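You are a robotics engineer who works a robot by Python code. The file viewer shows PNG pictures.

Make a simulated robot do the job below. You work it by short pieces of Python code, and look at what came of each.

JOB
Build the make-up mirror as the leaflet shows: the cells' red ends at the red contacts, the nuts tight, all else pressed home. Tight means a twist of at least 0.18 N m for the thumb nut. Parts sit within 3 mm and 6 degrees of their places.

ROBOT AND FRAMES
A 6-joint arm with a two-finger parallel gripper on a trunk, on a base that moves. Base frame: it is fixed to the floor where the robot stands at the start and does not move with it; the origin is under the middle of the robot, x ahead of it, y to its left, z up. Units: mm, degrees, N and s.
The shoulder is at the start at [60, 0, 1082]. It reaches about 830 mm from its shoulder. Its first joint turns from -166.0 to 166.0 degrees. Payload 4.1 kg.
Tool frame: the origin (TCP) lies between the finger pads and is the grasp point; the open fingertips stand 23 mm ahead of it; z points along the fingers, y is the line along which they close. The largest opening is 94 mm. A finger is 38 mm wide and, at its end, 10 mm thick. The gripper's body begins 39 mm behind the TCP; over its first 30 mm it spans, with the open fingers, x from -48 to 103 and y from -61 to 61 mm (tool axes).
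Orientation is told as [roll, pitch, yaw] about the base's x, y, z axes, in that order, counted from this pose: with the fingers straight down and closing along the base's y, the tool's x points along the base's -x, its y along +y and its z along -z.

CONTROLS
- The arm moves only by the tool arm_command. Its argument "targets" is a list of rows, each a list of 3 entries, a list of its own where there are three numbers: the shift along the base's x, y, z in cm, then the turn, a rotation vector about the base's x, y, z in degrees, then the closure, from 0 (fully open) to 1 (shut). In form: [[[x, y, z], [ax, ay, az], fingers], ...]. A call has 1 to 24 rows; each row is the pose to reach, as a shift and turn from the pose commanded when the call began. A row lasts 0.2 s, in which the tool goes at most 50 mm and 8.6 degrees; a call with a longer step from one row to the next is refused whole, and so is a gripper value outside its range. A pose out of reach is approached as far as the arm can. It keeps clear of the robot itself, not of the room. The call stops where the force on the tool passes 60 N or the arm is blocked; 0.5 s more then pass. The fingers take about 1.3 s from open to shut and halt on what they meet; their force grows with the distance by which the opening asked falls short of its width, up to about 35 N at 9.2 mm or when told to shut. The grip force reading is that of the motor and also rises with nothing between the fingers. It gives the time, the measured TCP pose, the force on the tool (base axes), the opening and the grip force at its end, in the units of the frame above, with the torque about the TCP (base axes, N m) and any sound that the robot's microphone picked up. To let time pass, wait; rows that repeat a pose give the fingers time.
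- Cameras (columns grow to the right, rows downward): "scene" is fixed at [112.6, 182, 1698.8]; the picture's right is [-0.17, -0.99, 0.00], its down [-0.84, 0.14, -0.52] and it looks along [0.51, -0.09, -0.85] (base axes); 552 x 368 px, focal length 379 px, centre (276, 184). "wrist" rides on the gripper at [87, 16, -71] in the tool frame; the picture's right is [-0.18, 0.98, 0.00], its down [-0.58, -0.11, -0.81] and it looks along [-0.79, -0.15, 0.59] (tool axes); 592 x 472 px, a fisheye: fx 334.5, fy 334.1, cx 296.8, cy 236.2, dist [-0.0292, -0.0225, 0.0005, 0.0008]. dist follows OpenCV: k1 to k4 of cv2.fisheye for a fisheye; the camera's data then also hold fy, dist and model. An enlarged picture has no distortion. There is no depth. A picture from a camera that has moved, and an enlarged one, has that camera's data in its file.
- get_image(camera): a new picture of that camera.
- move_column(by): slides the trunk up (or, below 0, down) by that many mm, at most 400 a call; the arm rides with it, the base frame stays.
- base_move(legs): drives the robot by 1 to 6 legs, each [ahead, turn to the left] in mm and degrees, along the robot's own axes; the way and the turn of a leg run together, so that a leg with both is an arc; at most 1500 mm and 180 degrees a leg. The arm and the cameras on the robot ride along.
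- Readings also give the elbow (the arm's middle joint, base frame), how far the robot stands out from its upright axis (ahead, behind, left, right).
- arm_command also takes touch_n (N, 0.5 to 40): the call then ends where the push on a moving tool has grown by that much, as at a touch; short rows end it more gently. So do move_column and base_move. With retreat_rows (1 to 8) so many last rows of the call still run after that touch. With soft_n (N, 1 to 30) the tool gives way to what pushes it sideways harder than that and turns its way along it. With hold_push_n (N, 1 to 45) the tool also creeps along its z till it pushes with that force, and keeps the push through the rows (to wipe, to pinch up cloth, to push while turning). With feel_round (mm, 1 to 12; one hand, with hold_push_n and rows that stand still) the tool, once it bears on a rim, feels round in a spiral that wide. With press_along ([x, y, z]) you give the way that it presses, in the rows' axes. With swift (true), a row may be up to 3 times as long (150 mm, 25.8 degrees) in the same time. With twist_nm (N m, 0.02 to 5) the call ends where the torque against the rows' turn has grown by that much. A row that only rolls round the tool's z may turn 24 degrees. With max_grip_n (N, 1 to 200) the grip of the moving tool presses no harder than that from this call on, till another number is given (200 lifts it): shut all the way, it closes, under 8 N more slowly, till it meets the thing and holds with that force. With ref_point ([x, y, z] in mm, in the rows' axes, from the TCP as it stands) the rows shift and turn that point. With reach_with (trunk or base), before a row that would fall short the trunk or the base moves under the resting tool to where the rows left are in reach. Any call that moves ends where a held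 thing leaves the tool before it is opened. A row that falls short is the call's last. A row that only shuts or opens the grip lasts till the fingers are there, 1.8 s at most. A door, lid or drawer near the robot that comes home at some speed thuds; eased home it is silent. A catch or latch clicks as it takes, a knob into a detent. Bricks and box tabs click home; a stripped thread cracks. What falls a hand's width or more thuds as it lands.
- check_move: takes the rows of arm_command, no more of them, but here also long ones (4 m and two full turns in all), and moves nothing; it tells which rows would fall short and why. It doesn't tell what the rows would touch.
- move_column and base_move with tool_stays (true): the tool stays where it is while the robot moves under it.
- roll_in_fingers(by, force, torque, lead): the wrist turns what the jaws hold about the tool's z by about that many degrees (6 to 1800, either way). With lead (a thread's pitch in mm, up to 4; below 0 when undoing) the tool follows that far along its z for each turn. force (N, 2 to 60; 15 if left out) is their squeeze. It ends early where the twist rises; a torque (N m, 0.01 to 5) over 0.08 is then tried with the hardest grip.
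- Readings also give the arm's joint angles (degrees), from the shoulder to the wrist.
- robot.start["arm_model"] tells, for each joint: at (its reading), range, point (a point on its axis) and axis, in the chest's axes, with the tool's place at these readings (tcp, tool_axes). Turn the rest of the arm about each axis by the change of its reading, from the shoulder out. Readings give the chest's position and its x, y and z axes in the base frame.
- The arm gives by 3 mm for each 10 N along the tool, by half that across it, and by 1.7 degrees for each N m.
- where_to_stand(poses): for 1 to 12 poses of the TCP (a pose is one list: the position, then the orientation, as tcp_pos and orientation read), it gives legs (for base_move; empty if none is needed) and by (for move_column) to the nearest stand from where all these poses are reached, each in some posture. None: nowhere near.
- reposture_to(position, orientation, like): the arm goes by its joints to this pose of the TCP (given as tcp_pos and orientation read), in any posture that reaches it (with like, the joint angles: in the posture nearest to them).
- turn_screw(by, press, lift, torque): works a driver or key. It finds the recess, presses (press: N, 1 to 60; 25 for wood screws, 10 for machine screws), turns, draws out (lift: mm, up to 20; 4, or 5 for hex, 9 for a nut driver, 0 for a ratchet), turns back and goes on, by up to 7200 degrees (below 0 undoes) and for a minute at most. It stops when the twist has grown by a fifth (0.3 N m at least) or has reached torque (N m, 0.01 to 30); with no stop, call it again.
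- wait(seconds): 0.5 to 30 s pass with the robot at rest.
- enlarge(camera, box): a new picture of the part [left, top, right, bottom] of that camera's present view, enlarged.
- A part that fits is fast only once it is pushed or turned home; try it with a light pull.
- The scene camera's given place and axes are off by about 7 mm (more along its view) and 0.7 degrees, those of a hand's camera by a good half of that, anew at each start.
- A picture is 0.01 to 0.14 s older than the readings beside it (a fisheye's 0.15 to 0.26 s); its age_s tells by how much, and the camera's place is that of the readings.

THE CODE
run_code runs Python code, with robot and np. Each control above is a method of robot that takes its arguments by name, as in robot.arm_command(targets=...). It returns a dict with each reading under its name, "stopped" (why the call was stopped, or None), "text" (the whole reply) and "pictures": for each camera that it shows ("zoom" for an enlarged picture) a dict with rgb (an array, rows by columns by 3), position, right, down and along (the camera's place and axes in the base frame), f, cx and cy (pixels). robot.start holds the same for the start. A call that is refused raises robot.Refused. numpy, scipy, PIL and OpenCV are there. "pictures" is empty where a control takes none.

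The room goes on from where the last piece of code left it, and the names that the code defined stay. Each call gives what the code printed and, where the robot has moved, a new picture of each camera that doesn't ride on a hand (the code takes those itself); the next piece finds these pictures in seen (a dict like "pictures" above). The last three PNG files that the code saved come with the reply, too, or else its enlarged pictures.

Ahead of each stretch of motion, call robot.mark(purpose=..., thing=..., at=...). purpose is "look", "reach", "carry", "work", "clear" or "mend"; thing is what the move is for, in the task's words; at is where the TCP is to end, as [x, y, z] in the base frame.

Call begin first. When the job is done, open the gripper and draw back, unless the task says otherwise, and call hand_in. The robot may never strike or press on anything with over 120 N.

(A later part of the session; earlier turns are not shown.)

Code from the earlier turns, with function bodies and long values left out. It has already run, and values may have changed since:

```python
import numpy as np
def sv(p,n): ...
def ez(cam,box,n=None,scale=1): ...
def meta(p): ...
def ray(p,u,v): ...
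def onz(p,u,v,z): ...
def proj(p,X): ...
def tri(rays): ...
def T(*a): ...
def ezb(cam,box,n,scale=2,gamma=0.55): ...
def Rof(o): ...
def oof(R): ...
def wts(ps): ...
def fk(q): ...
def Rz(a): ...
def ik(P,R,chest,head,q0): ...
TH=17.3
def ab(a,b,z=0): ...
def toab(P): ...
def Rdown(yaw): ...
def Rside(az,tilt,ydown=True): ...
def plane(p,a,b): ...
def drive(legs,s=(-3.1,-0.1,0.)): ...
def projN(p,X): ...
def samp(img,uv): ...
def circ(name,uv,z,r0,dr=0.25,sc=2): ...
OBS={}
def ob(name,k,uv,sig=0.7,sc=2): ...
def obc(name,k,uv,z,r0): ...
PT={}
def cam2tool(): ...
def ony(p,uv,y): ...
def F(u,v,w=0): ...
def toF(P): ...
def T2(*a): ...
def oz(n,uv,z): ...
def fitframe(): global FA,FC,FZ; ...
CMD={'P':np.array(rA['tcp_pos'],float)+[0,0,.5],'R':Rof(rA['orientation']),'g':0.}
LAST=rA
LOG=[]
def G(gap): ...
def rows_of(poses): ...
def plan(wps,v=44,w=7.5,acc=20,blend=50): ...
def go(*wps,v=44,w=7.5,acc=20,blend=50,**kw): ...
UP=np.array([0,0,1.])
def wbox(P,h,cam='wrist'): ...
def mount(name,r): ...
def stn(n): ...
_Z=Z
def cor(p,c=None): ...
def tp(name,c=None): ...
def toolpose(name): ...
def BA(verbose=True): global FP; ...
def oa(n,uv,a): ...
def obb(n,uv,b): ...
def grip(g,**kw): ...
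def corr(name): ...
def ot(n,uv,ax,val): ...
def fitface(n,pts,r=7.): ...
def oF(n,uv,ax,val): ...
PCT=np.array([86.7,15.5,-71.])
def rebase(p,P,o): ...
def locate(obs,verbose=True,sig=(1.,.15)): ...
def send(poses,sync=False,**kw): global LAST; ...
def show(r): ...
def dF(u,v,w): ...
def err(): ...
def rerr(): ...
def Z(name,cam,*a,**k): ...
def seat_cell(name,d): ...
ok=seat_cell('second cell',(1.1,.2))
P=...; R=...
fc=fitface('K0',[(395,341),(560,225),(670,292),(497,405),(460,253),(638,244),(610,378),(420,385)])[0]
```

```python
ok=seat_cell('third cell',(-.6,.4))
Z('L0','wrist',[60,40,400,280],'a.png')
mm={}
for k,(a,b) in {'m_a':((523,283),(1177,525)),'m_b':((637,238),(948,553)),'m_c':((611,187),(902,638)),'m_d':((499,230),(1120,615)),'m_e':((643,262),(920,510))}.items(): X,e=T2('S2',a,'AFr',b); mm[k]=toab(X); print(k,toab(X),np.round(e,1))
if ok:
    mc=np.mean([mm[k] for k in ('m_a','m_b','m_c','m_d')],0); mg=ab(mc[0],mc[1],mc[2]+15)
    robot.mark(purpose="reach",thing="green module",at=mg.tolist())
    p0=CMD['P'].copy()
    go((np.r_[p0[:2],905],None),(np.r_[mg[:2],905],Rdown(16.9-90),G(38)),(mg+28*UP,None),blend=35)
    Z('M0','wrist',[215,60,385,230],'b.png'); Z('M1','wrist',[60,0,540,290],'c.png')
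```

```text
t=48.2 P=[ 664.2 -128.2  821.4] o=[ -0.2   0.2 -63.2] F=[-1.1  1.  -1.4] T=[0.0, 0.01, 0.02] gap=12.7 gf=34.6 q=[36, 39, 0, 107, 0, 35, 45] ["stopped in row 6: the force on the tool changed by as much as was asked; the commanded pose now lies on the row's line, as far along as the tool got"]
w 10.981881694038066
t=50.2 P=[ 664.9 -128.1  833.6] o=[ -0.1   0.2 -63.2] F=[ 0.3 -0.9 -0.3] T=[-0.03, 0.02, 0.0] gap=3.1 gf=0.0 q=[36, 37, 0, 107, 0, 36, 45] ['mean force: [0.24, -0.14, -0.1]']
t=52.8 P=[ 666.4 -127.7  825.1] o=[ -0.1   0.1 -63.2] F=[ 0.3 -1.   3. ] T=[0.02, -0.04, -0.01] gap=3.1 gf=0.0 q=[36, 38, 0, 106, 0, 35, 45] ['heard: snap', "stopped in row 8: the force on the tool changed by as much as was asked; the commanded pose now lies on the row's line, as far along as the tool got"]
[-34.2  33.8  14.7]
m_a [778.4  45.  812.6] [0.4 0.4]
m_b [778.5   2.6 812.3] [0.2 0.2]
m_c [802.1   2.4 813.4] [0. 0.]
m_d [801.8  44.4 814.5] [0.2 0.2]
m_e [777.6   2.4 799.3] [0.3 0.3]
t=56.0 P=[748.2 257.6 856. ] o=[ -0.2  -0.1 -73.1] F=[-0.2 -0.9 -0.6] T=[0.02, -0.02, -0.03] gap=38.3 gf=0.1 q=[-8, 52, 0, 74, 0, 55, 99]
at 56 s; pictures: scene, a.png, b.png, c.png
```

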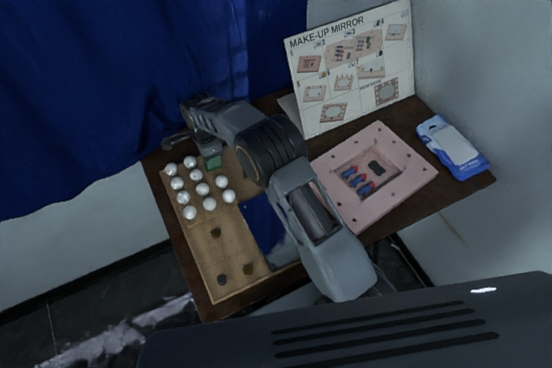

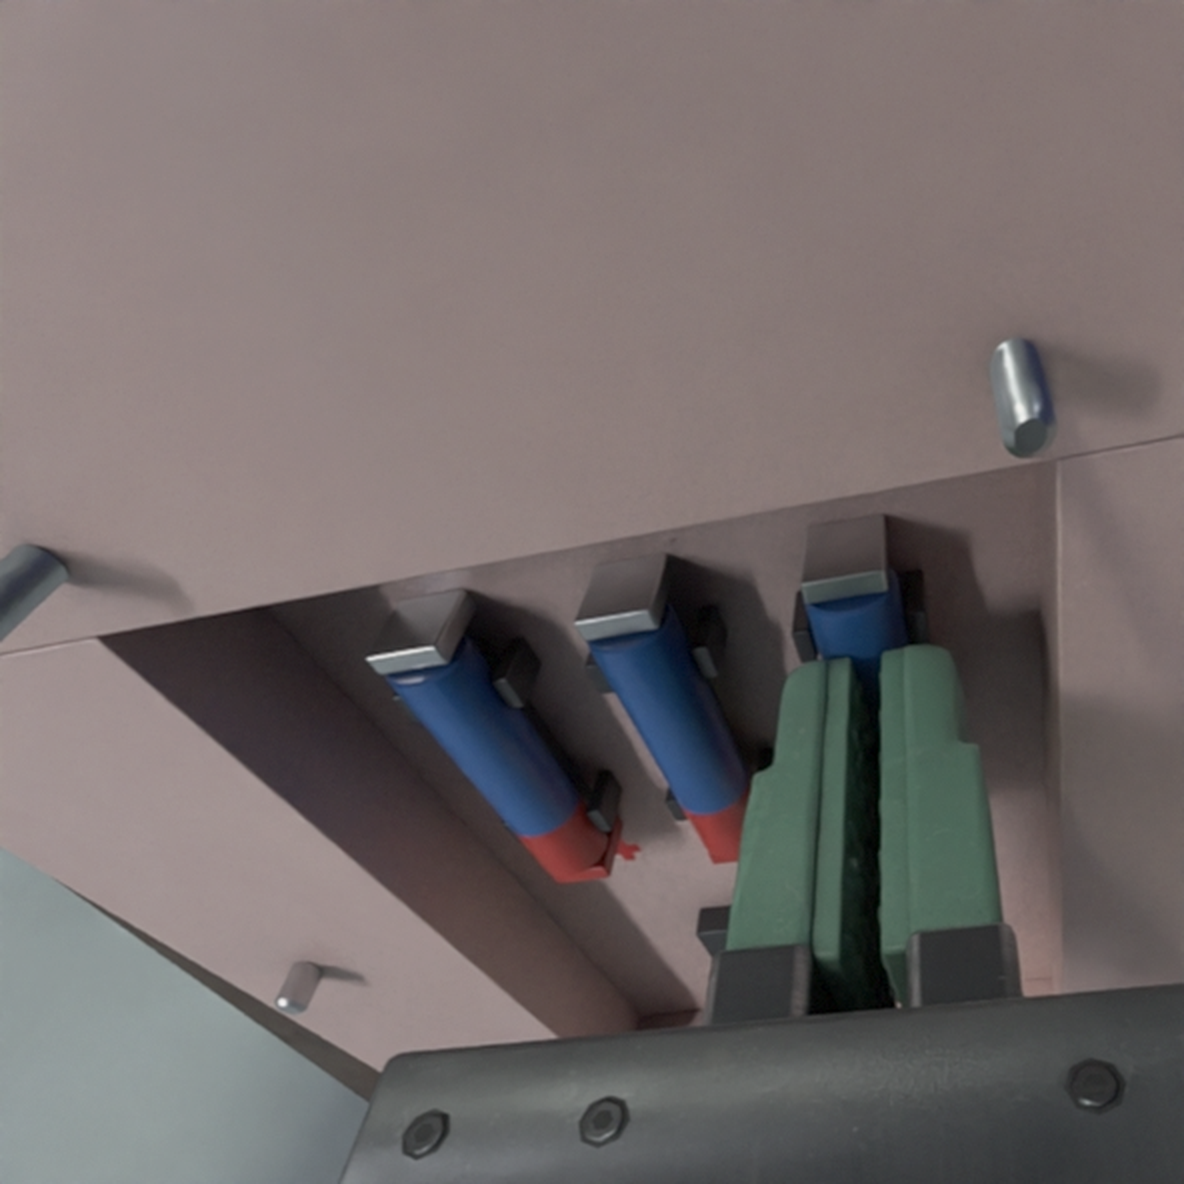

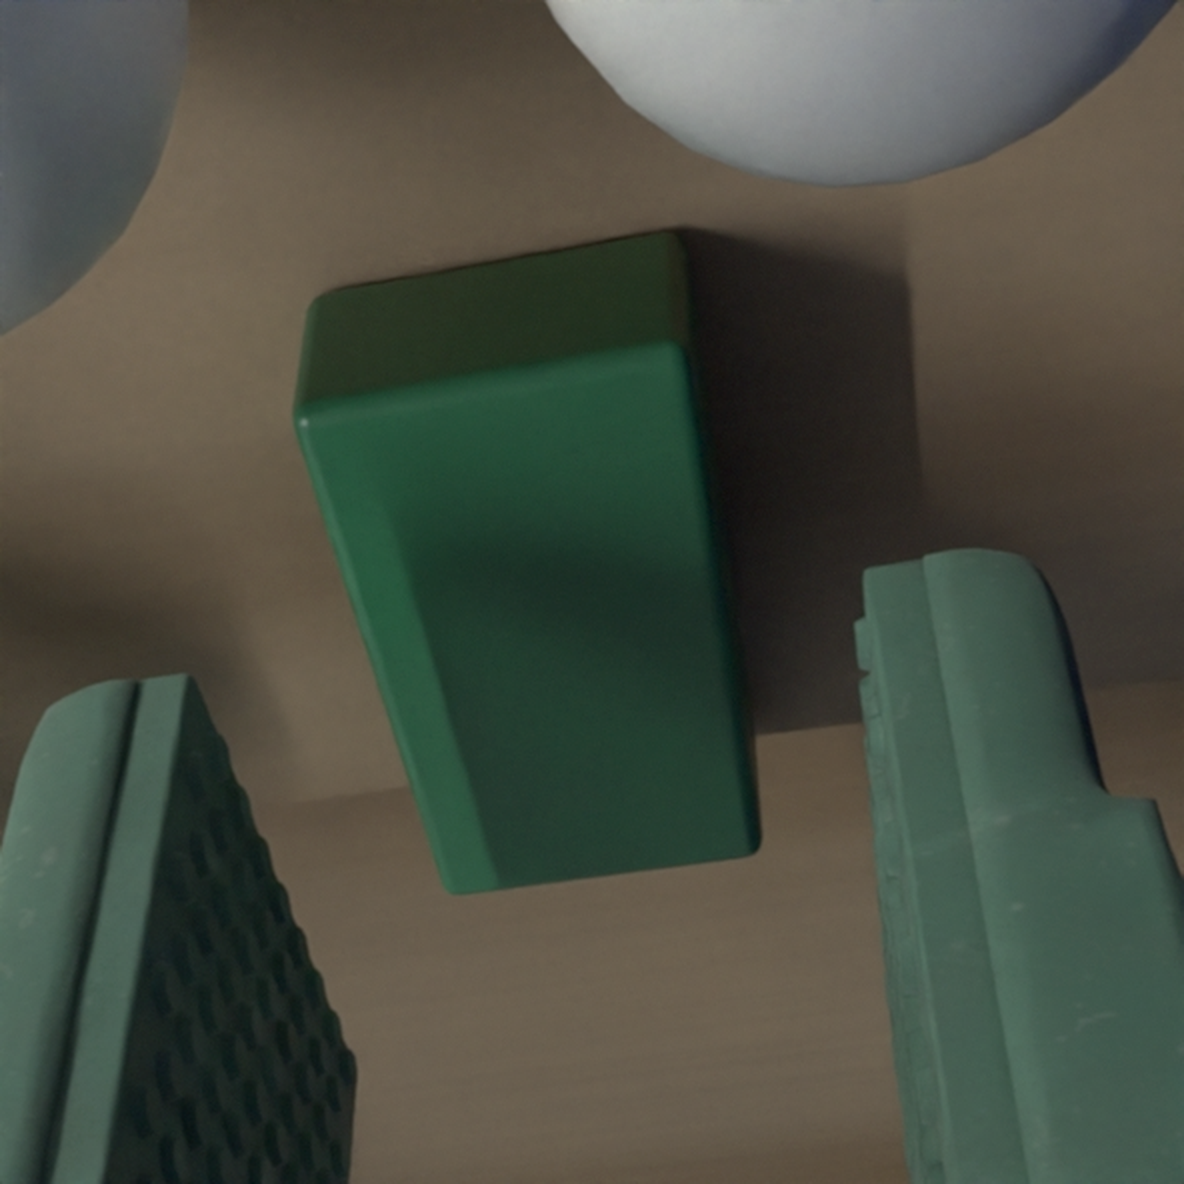

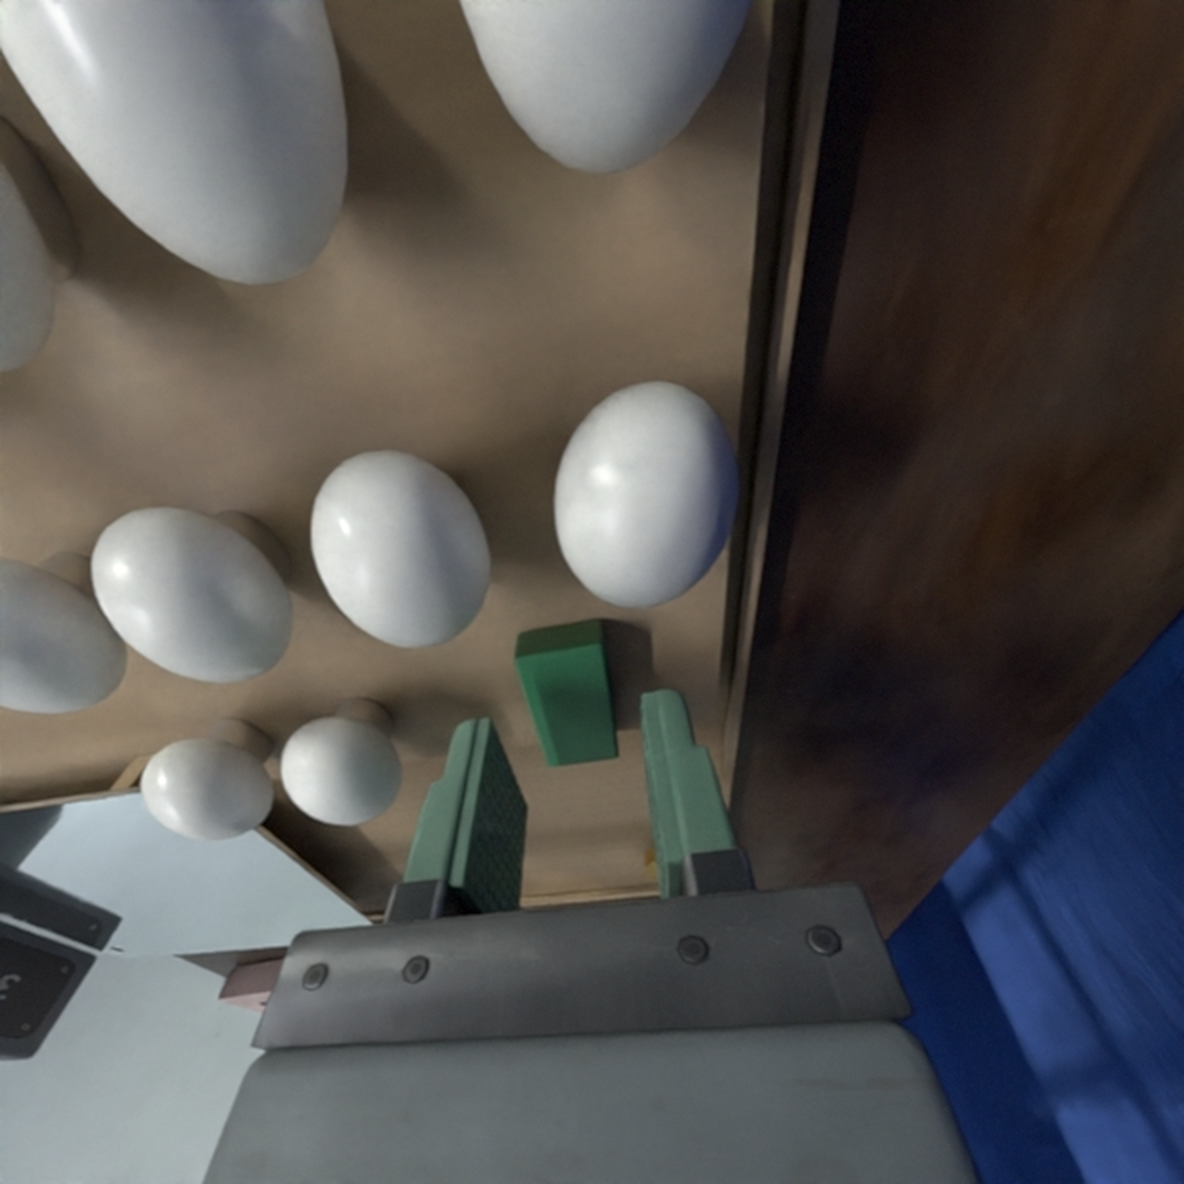

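```python
for k,(a,b,c) in {'m_a':((523,283),(1177,525),(296,412)),'m_b':((637,238),(948,553),(448,896)),'m_c':((611,187),(902,638),(761,855)),'m_d':((499,230),(1120,615),(688,343))}.items():
    X,e=T2('S2',a,'AFr',b,'M0',c); print(k,toab(X),np.round(e,1))
zt=813.3
q=[toab(oz('M0',uv,zt)) for uv in [(296,412),(688,343),(761,855),(448,896)]]; print(q,np.mean(q,0))
print([obb('M0',uv,(q[0][1]+q[1][1])/2) for uv in [(311,296),(683,229)]])
P,R=toolpose('M0'); print(toab(P),oof(R),toab(CMD['P']))
print('yaw',np.degrees(np.arctan2(*((q[2]+q[3]-q[0]-q[1])[[1,0]])))+TH, np.degrees(np.arctan2(*((q[1]+q[2]-q[0]-q[3])[[1,0]])))+TH)
```

```text
m_a [777.6  44.9 813.3] [0.7 0.5 0.5]
m_b [777.1   2.2 813.7] [0.8 0.7 0.5]
m_c [801.8   2.2 813.9] [0.3 0.2 0.3]
m_d [802.3  44.8 813.8] [0.5 0.2 0.4]
[array([777.1,  45.1, 813.3]), array([802.2,  45. , 813.3]), array([801.8,   1.4, 813.3]), array([776.4,   1.6, 813.3])] [789.4  23.3 813.3]
[array([776.9,  45.1, 799.4]), array([802.4,  45.1, 799.8])]
[791.2  23.  856.4] [ -0.2  -0.1 -73.1] [790.2  23.6 856.2]
yaw -73.40955905389359 16.862954852123206
at 56 s; pictures: none, as the robot has not moved
```

```python
dP,dR=corr('M0')
mg=ab(789.4,23.4,826.3)
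r=go((mg+dP,dR@Rdown(-73.3)),v=16,acc=10)
r=grip(1.0)
Z('N0','wrist',[215,95,375,255],'a.png')
if 21<r['finger_gap']<27:
    s=F(42.25,-.35,-18.2+26.8)
    robot.mark(purpose="carry",thing="green module",at=s.tolist())
    p0=CMD['P'].copy()
    r=go((p0+75*UP,None),(s+78*UP,Rdown(FA+90)),(s+22*UP,None),blend=40)
    Z('O0','wrist',[215,60,385,230],'b.png'); Z('O1','wrist',[100,0,520,280],'c.png')
```

```text
t=57.0 P=[745.8 257.7 825.6] o=[ -0.2   0.  -73.1] F=[-0.2  0.1 -0.2] T=[-0.02, 0.0, 0.01] gap=38.3 gf=0.0 q=[-8, 54, 0, 74, 0, 51, 99] 
t=57.8 P=[746.  257.6 826.1] o=[  0.2   0.2 -73.1] F=[-0.7 -1.3  0.8] T=[0.01, 0.02, 0.0] gap=24.9 gf=35.3 q=[-8, 54, 0, 75, 0, 51, 99] ['mean force: [-0.05, -0.01, -0.12]']
t=61.9 P=[ 668.6 -210.2  839.6] o=[ 0.   0.3 26.8] F=[0.2 0.  0.2] T=[-0.02, 0.02, -0.01] gap=24.9 gf=35.4 q=[45, 41, 0, 98, 0, 41, -54]
at 62 s; pictures: scene, a.png, b.png, c.png
```

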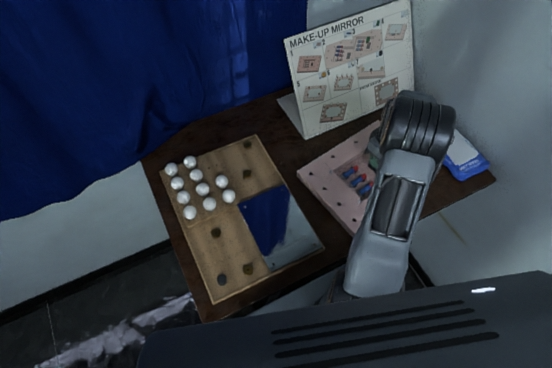

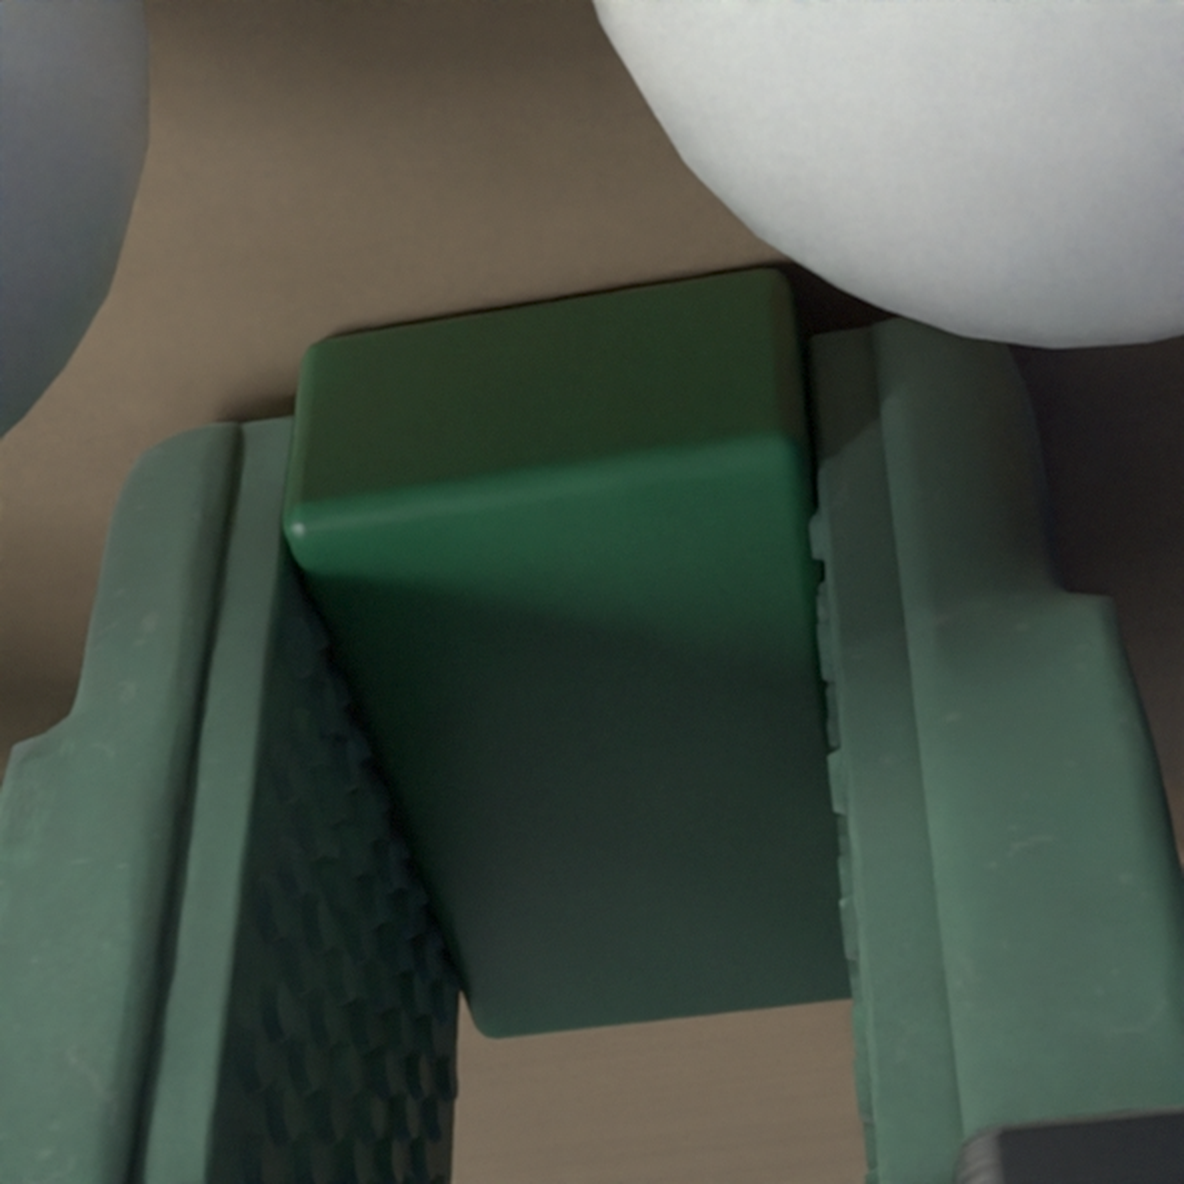

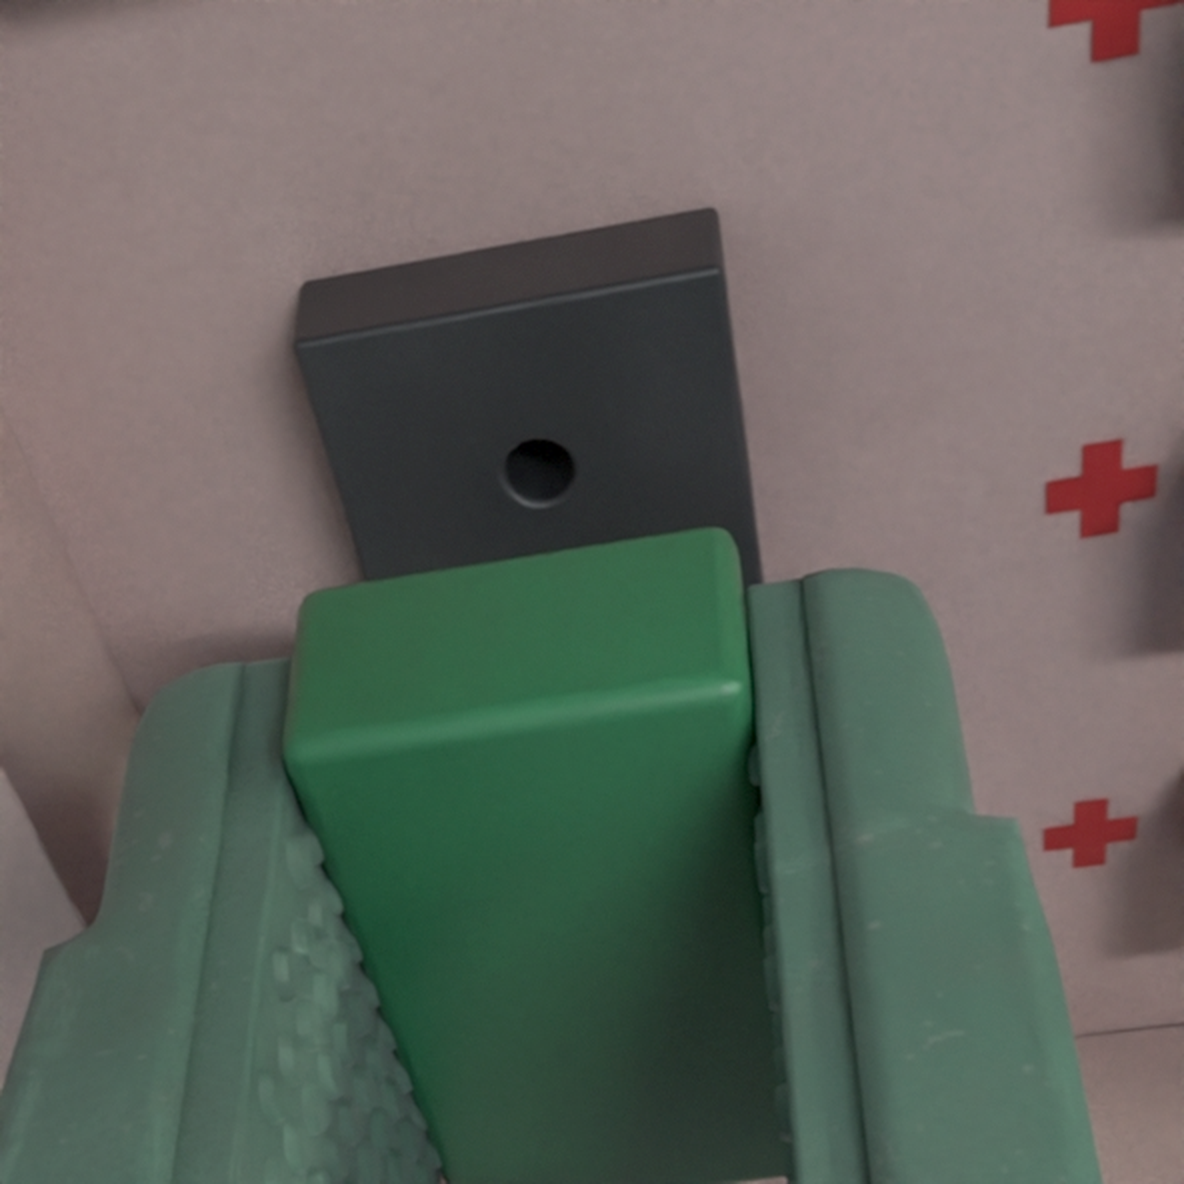

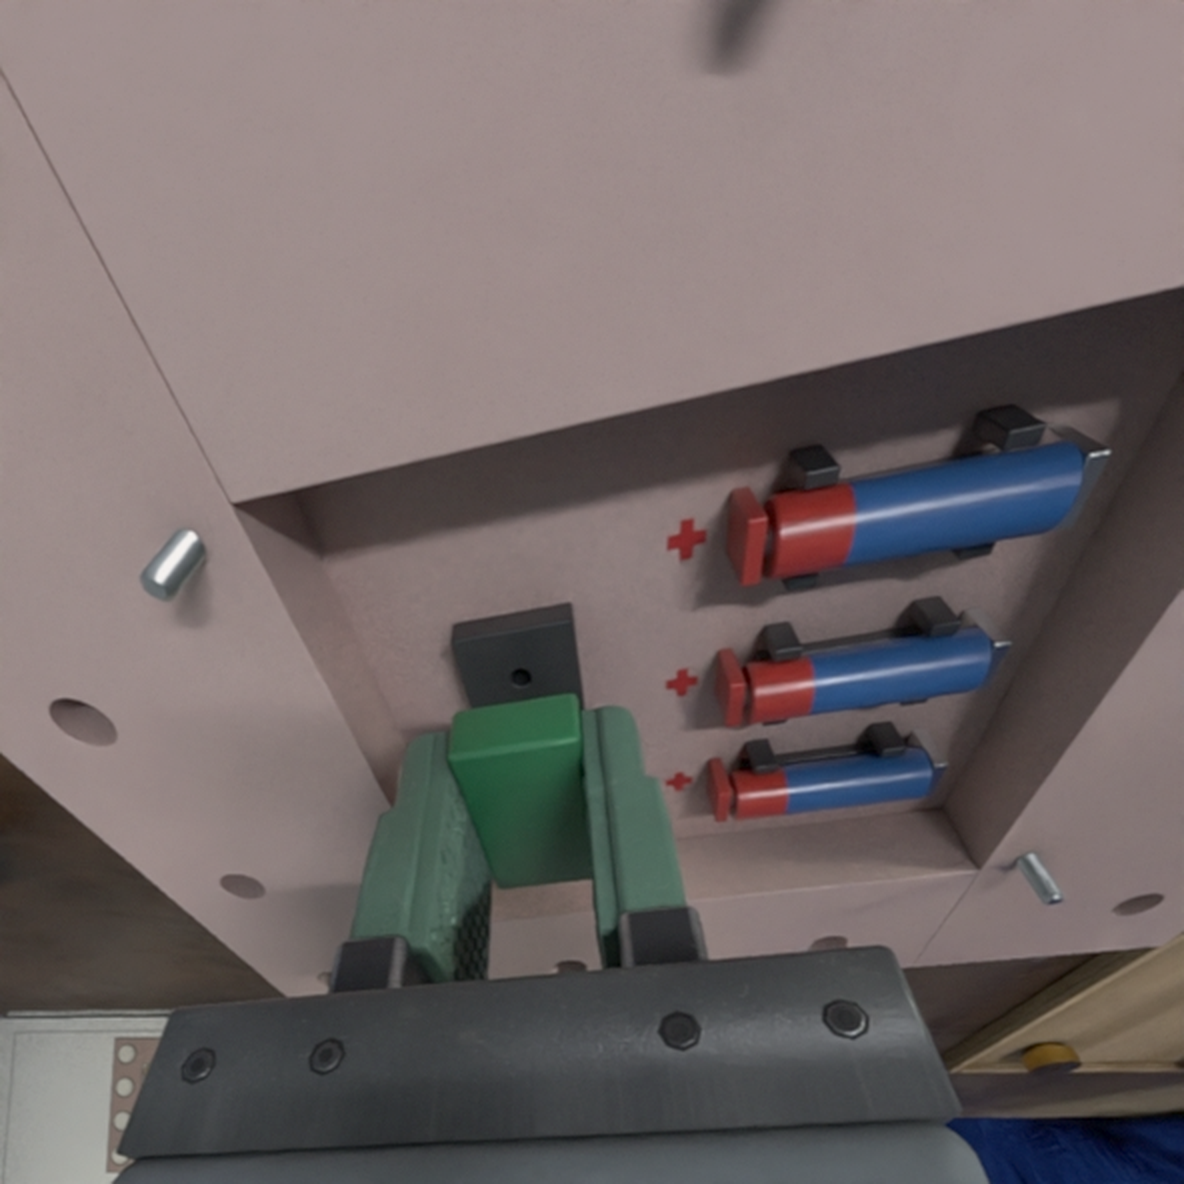

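```python
Z('O2','wrist',[60,60,190,215],'a.png'); Z('O3','wrist',[440,130,560,250],'b.png')
obc('O0','m1',(538,471),FZ-18.2,2.3); obc('O1','hR2',(84,723),FZ,6.1); obc('O1','hR3',(243,886),FZ,6.1); obc('O1','hBL',(1138,904),FZ,6.1)
ob('O1','vFR',(232,503),.8); ob('O1','vBL',(980,869),.8)
ob('L0','stBL',(1029,436),.8); ob('L0','shaft',(289,1003),1); ob('L0','vBL',(1058,461),1); ob('L0','vFL',(97,637),1); ob('L0','g3',(846,587),.8); ob('L0','g2',(617,626),.8); ob('L0','g1',(407,660),.8)
```

```text
O0 m1 [ 1.8 -0.3] 2.38 | O1 hR2 [-0.1  0.2] 6.26 | O1 hR3 [-0.2  0.6] 6.19 | O1 hBL [0.2 0.8] 5.98 |
at 62 s; pictures: a.png, b.png
```

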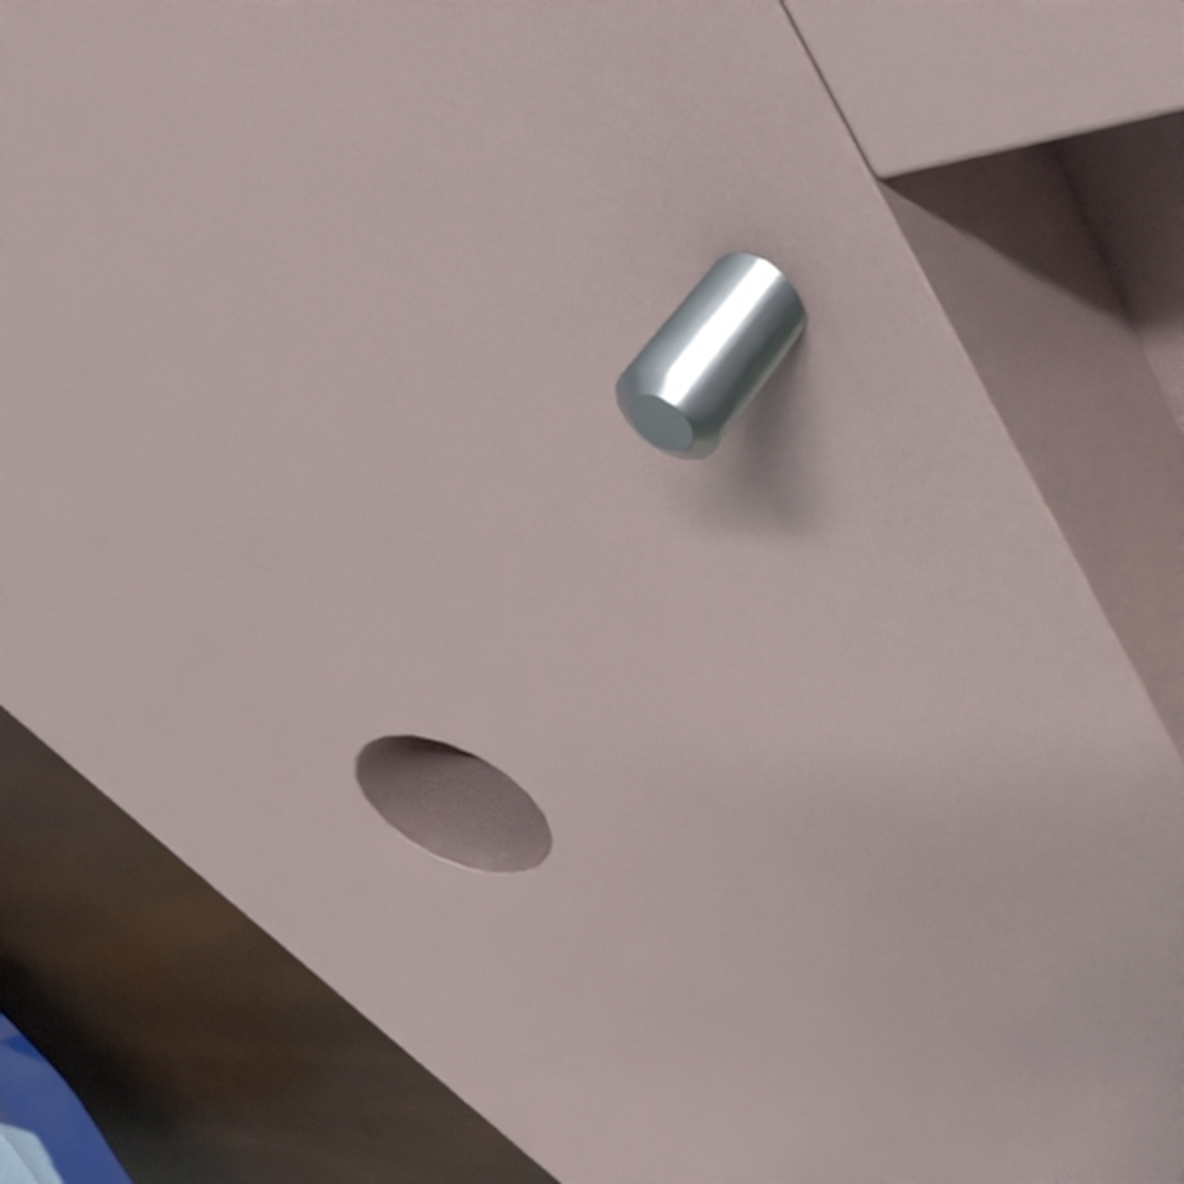

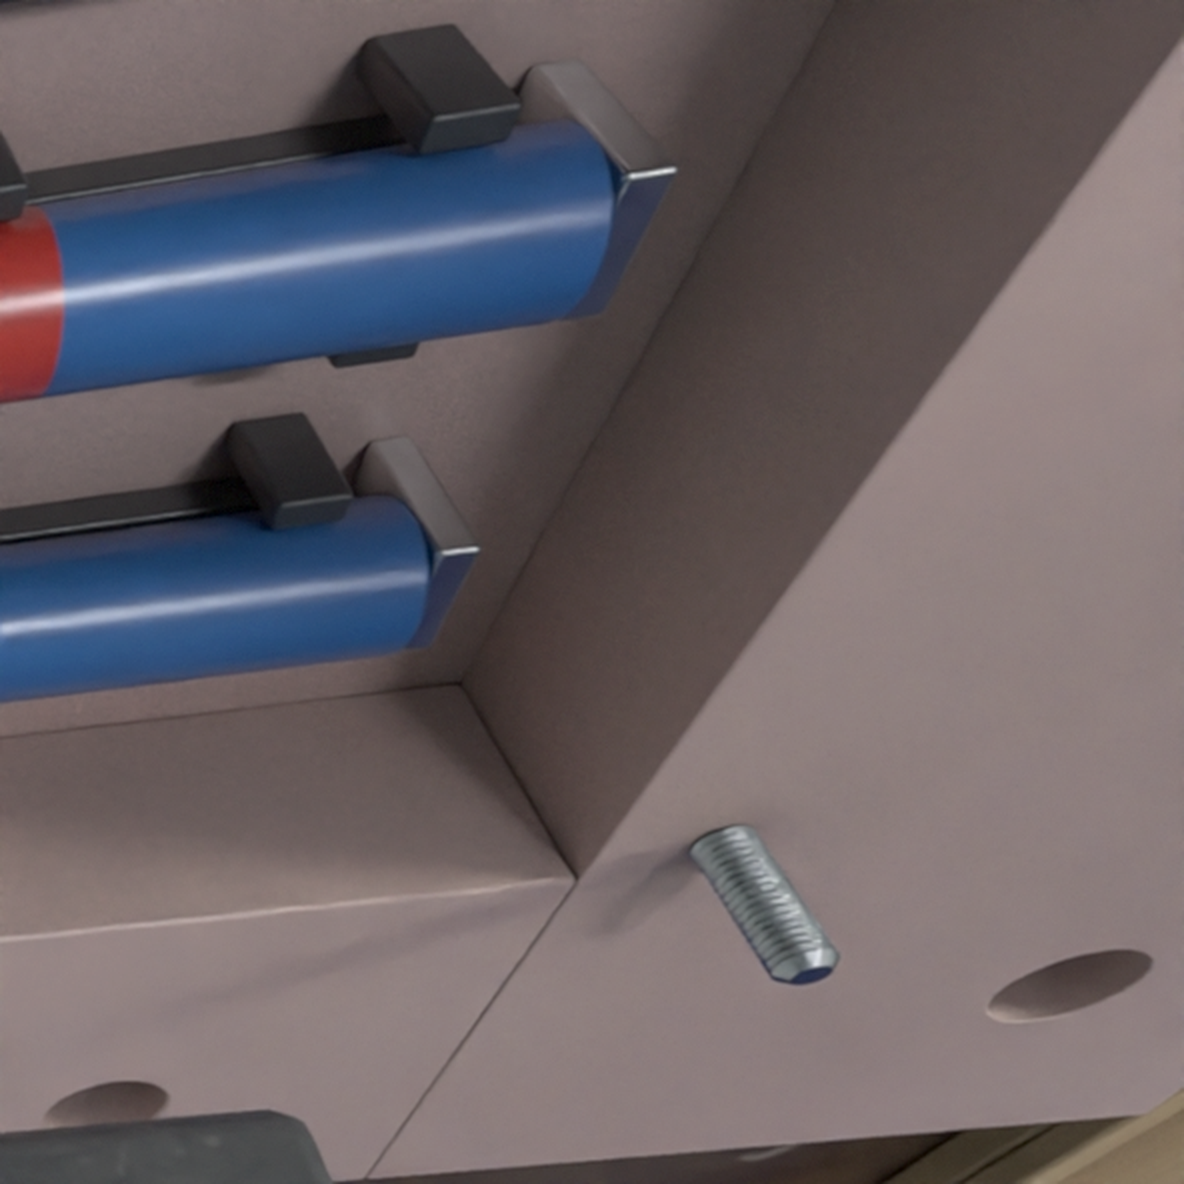

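```python
ob('O2','stFR',(661,423),.7); ob('O3','stBL',(812,975),.7); ob('O2','vFR',(880,179),1); ob('O3','vBL',(577,879),1); ob('O3','pFL2',(470,129),1); ob('O3','pFL3',(311,512),1)
obc('O2','hR2',(455,805),FZ,6.1); obc('O3','hBL',(1069,987),FZ,6.1)
for k in [('D3','stBL'),('A1','stBL'),('A0','stFR'),('A0','stBR'),('D0','shaft')]: OBS[k]=(OBS[k][0],3.)
import inspect
src=None
BA(); fitframe()
for k in sorted(PT):
    if k[0] in 'hs' or k in('m1','m2'): print(k,toF(PT[k]),end='; ')
P,R=toolpose('O0'); print('\ntool',toF(P),oof(R),toF(CMD['P']))
# module in the fingers: box fit to its edges in the picture taken at the grip
print('near bottom edge',[ot('N0',uv,2,26.8) for uv in [(330,338),(550,302),(760,268)]],[ot('O0',uv,2,26.8) for uv in [(330,588),(520,558),(710,528)]])
print('near top',[ot('N0',uv,2,12.8) for uv in [(300,520),(550,478),(780,440)]])
print('far top',[ot('N0',uv,2,12.8) for uv in [(500,1038),(680,1018),(845,999)]])
print('sock',[oF('O0',uv,2,toF(PT['m1'])[2]) for uv in [(297,346),(720,269)]])
print('stud dia',np.linalg.norm(oF('O2',(616,388),2,13.5)-oF('O2',(717,448),2,13.5)))
```

```text
O2 hR2 [1.  1.9] 6.29 | O3 hBL [-1.3  0. ] 6.36 | scene [-3.99, -4.91, -4.36, -0.04, 0.32, 0.02] wrist [-0.33, 0.12, -4.5, -0.05, 0.17, 0.05] sd [0.18, 0.34, 0.42, 0.08, 0.08, 0.05] FP [0.69, 18.49, 22.94, -28.25]
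{'A': [-0.29, 1.15, -0.61, -0.09, -0.05, -0.0], 'B': [-0.09, -0.23, -0.47, 0.02, -0.01, 0.03], 'C': [-0.12, 0.12, 0.04, -0.01, -0.01, -0.0], 'D': [-0.02, -0.11, -0.29, 0.07, -0.02, 0.03], 'G': [0.34, -0.26, 0.49, 0.01, 0.02, -0.04], 'L': [-0.18, 0.07, 0.48, -0.02, 0.04, -0.06], 'O': [0.22, -0.1, 0.19, 0.02, 0.01, -0.03], 'W': [0.64, -0.31, 0.15, -0.01, 0.05, 0.06]}
{'A0': 0.64, 'A1': 0.43, 'A2': 0.26, 'A3': 2.4, 'B0': 0.15, 'B1': 0.28, 'B2': 0.03, 'B3': 0.39, 'C0': 0.11, 'D0': 0.9, 'D1': 0.37, 'D2': 0.04, 'D3': 0.35, 'G1': 0.33, 'G2': 0.29, 'L0': 0.48, 'O0': 0.01, 'O1': 0.33, 'O2': 0.08, 'O3': 0.16, 'S0': 0.47, 'S1': 0.53, 'S2': 0.23, 'S3': 0.3, 'W0': 0.93, 'W1': 0.36, 'W2': 0.05, 'W3': 0.29, 'fing': 0.42}
frame [ 649.9 -174.1] -63.2 810.4 scale 1.0001 res 1.35
hB2 [-44.9  97.5  -0. ]; hB3 [44.6 97.2  0. ]; hBL [-134.8   89.7   -0. ]; hBR [134.9  89.5   0. ]; hFL [-134.8  -90.1    0. ]; hFR [135.  -90.3   0. ]; hL2 [-134.7  -30.3   -0. ]; hL3 [-134.9   29.6   -0. ]; hR2 [134.9 -30.3  -0. ]; hR3 [134.8  29.5   0. ]; m1 [ 41.9 -12.6 -17.7]; m2 [ 42.3  11.7 -18.2]; shaft [  0.3 -98.2   9. ]; stBL [-88.7  57.4  15.2]; stBR [88.6 57.  13.6]; stFL [-88.7 -58.2  14.8]; stFR [ 90.5 -57.4  13. ]; 
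tool [41.5  0.1 29.5] [-0.   0.3 26.8] [42.2 -0.4 30.6]
near bottom edge [array([ 20.3, -11.7,  26.8]), array([20.3,  0.2, 26.8]), array([20.4, 11.2, 26.8])] [array([ 20.2, -11.3,  26.8]), array([20.2,  0.2, 26.8]), array([20.1, 11.4, 26.8])]
near top [array([ 20.1, -12.2,  12.8]), array([20.4,  0.4, 12.8]), array([20.6, 11.6, 12.8])]
far top [array([-23.5, -12. ,  12.8]), array([-23.6,  -0.2,  12.8]), array([-23.5,  10.3,  12.8])]
sock [array([ 55.4, -24.2, -17.7]), array([ 28.2, -24.2, -17.7])]
stud dia 4.924476282212118
at 62 s; pictures: none, as the robot has not moved
```

```python
p0=CMD['P']+dF(.4,-1.35,0)
r=go((p0-9*UP,None),v=9,acc=9)
r=go((p0-27*UP,None),v=3,acc=3,touch_n=5); print(toF(CMD['P']))
Z('P0','wrist',[215,95,375,255],'a.png')
```

```text
t=62.9 P=[ 667.9 -211.4  830.7] o=[ 0.   0.2 26.7] F=[0.6 0.2 0.7] T=[-0.01, 0.01, -0.03] gap=24.9 gf=35.4 q=[46, 42, 0, 98, 0, 40, -54] 
t=64.6 P=[ 667.9 -211.7  823.2] o=[ 0.   0.1 26.8] F=[ 0.5  0.1 -1.3] T=[-0.01, 0.02, 0.04] gap=24.9 gf=35.1 q=[45, 43, 0, 98, 0, 40, -54] ["stopped in row 6: the force on the tool changed by as much as was asked; the commanded pose now lies on the row's line, as far along as the tool got"]
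[42.6 -1.8 12.8]
at 65 s; pictures: scene, a.png
```

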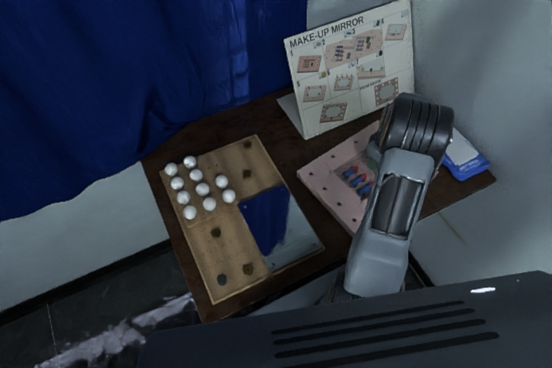

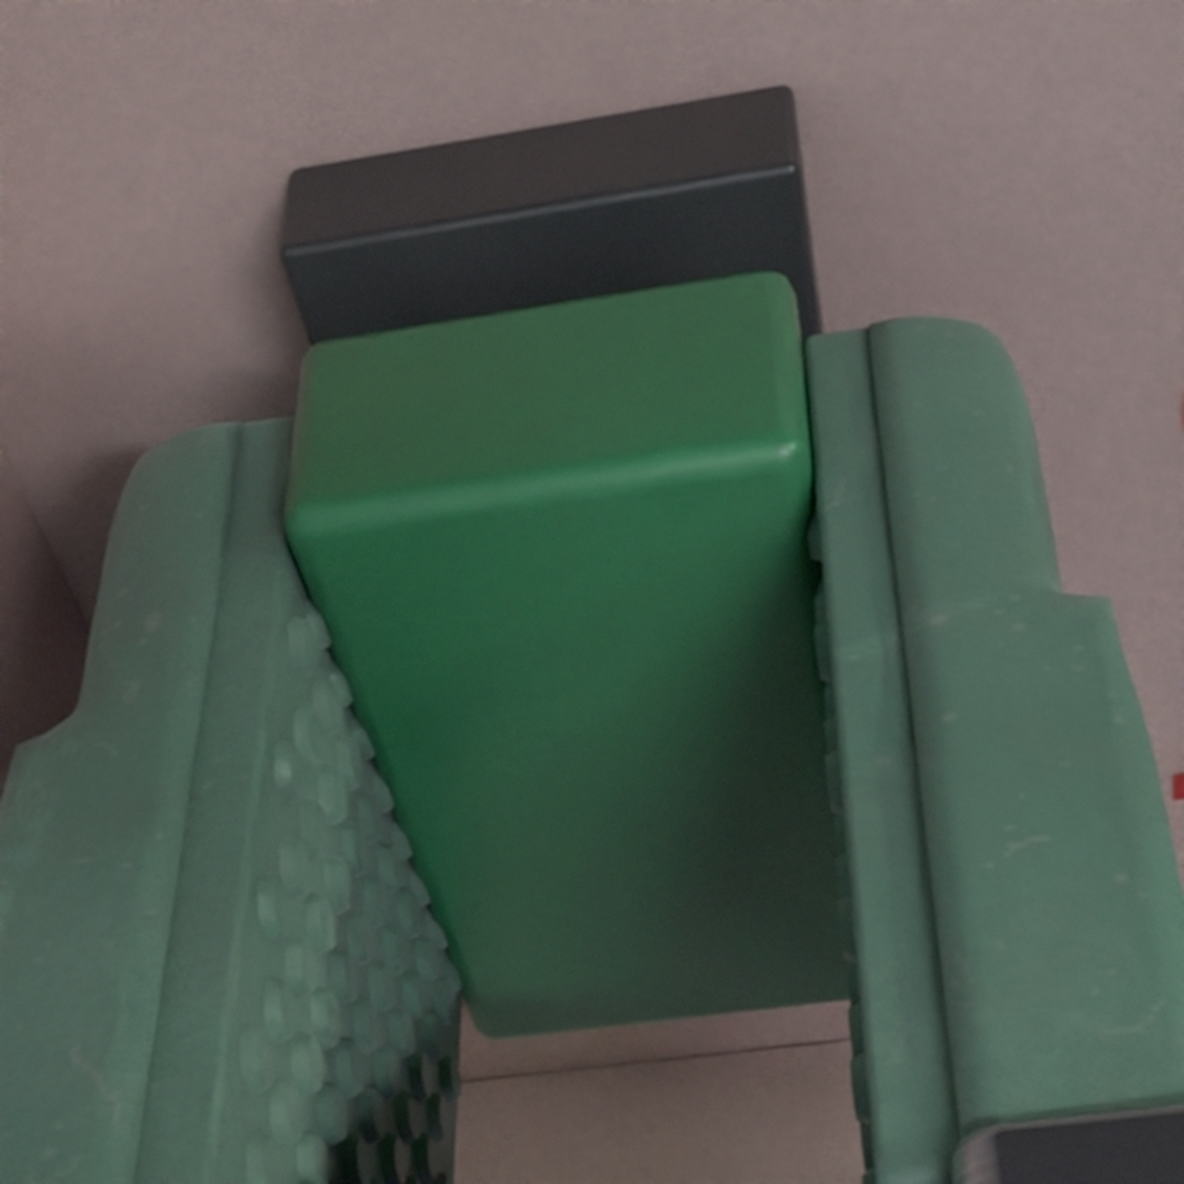

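```python
zs=-17.9
P,R=locate([('P0',(284,252),F(55.4,-24.2,-17.7)),('P0',(796,167),F(28.2,-24.2,-17.7))]); print(toF(P))
robot.mark(purpose="work",thing="green module, press home",at=F(42,-1,8.8).tolist())
r=go((CMD['P']-16*UP,None),v=2.5,acc=3,touch_n=24); print(toF(CMD['P']))
Z('Q0','wrist',[215,95,375,255],'a.png')
```

```text
st [0.52, -0.08, -0.01, 0.0, 0.03, -0.0] res [0.1, 0.1, 0.0, -0.1]
[41.8 -1.  13.1]
t=66.9 P=[ 668.  -212.3  818.1] o=[ 0.2  0.1 26.8] F=[-2.4  2.7  2.2] T=[0.04, 0.07, 0.04] gap=24.9 gf=34.9 q=[46, 44, 0, 97, 0, 39, -55] ['heard: snap', "stopped in row 8: the force on the tool changed by as much as was asked; the commanded pose now lies on the row's line, as far along as the tool got"]
[42.6 -1.8  7.7]
at 67 s; pictures: scene, a.png
```

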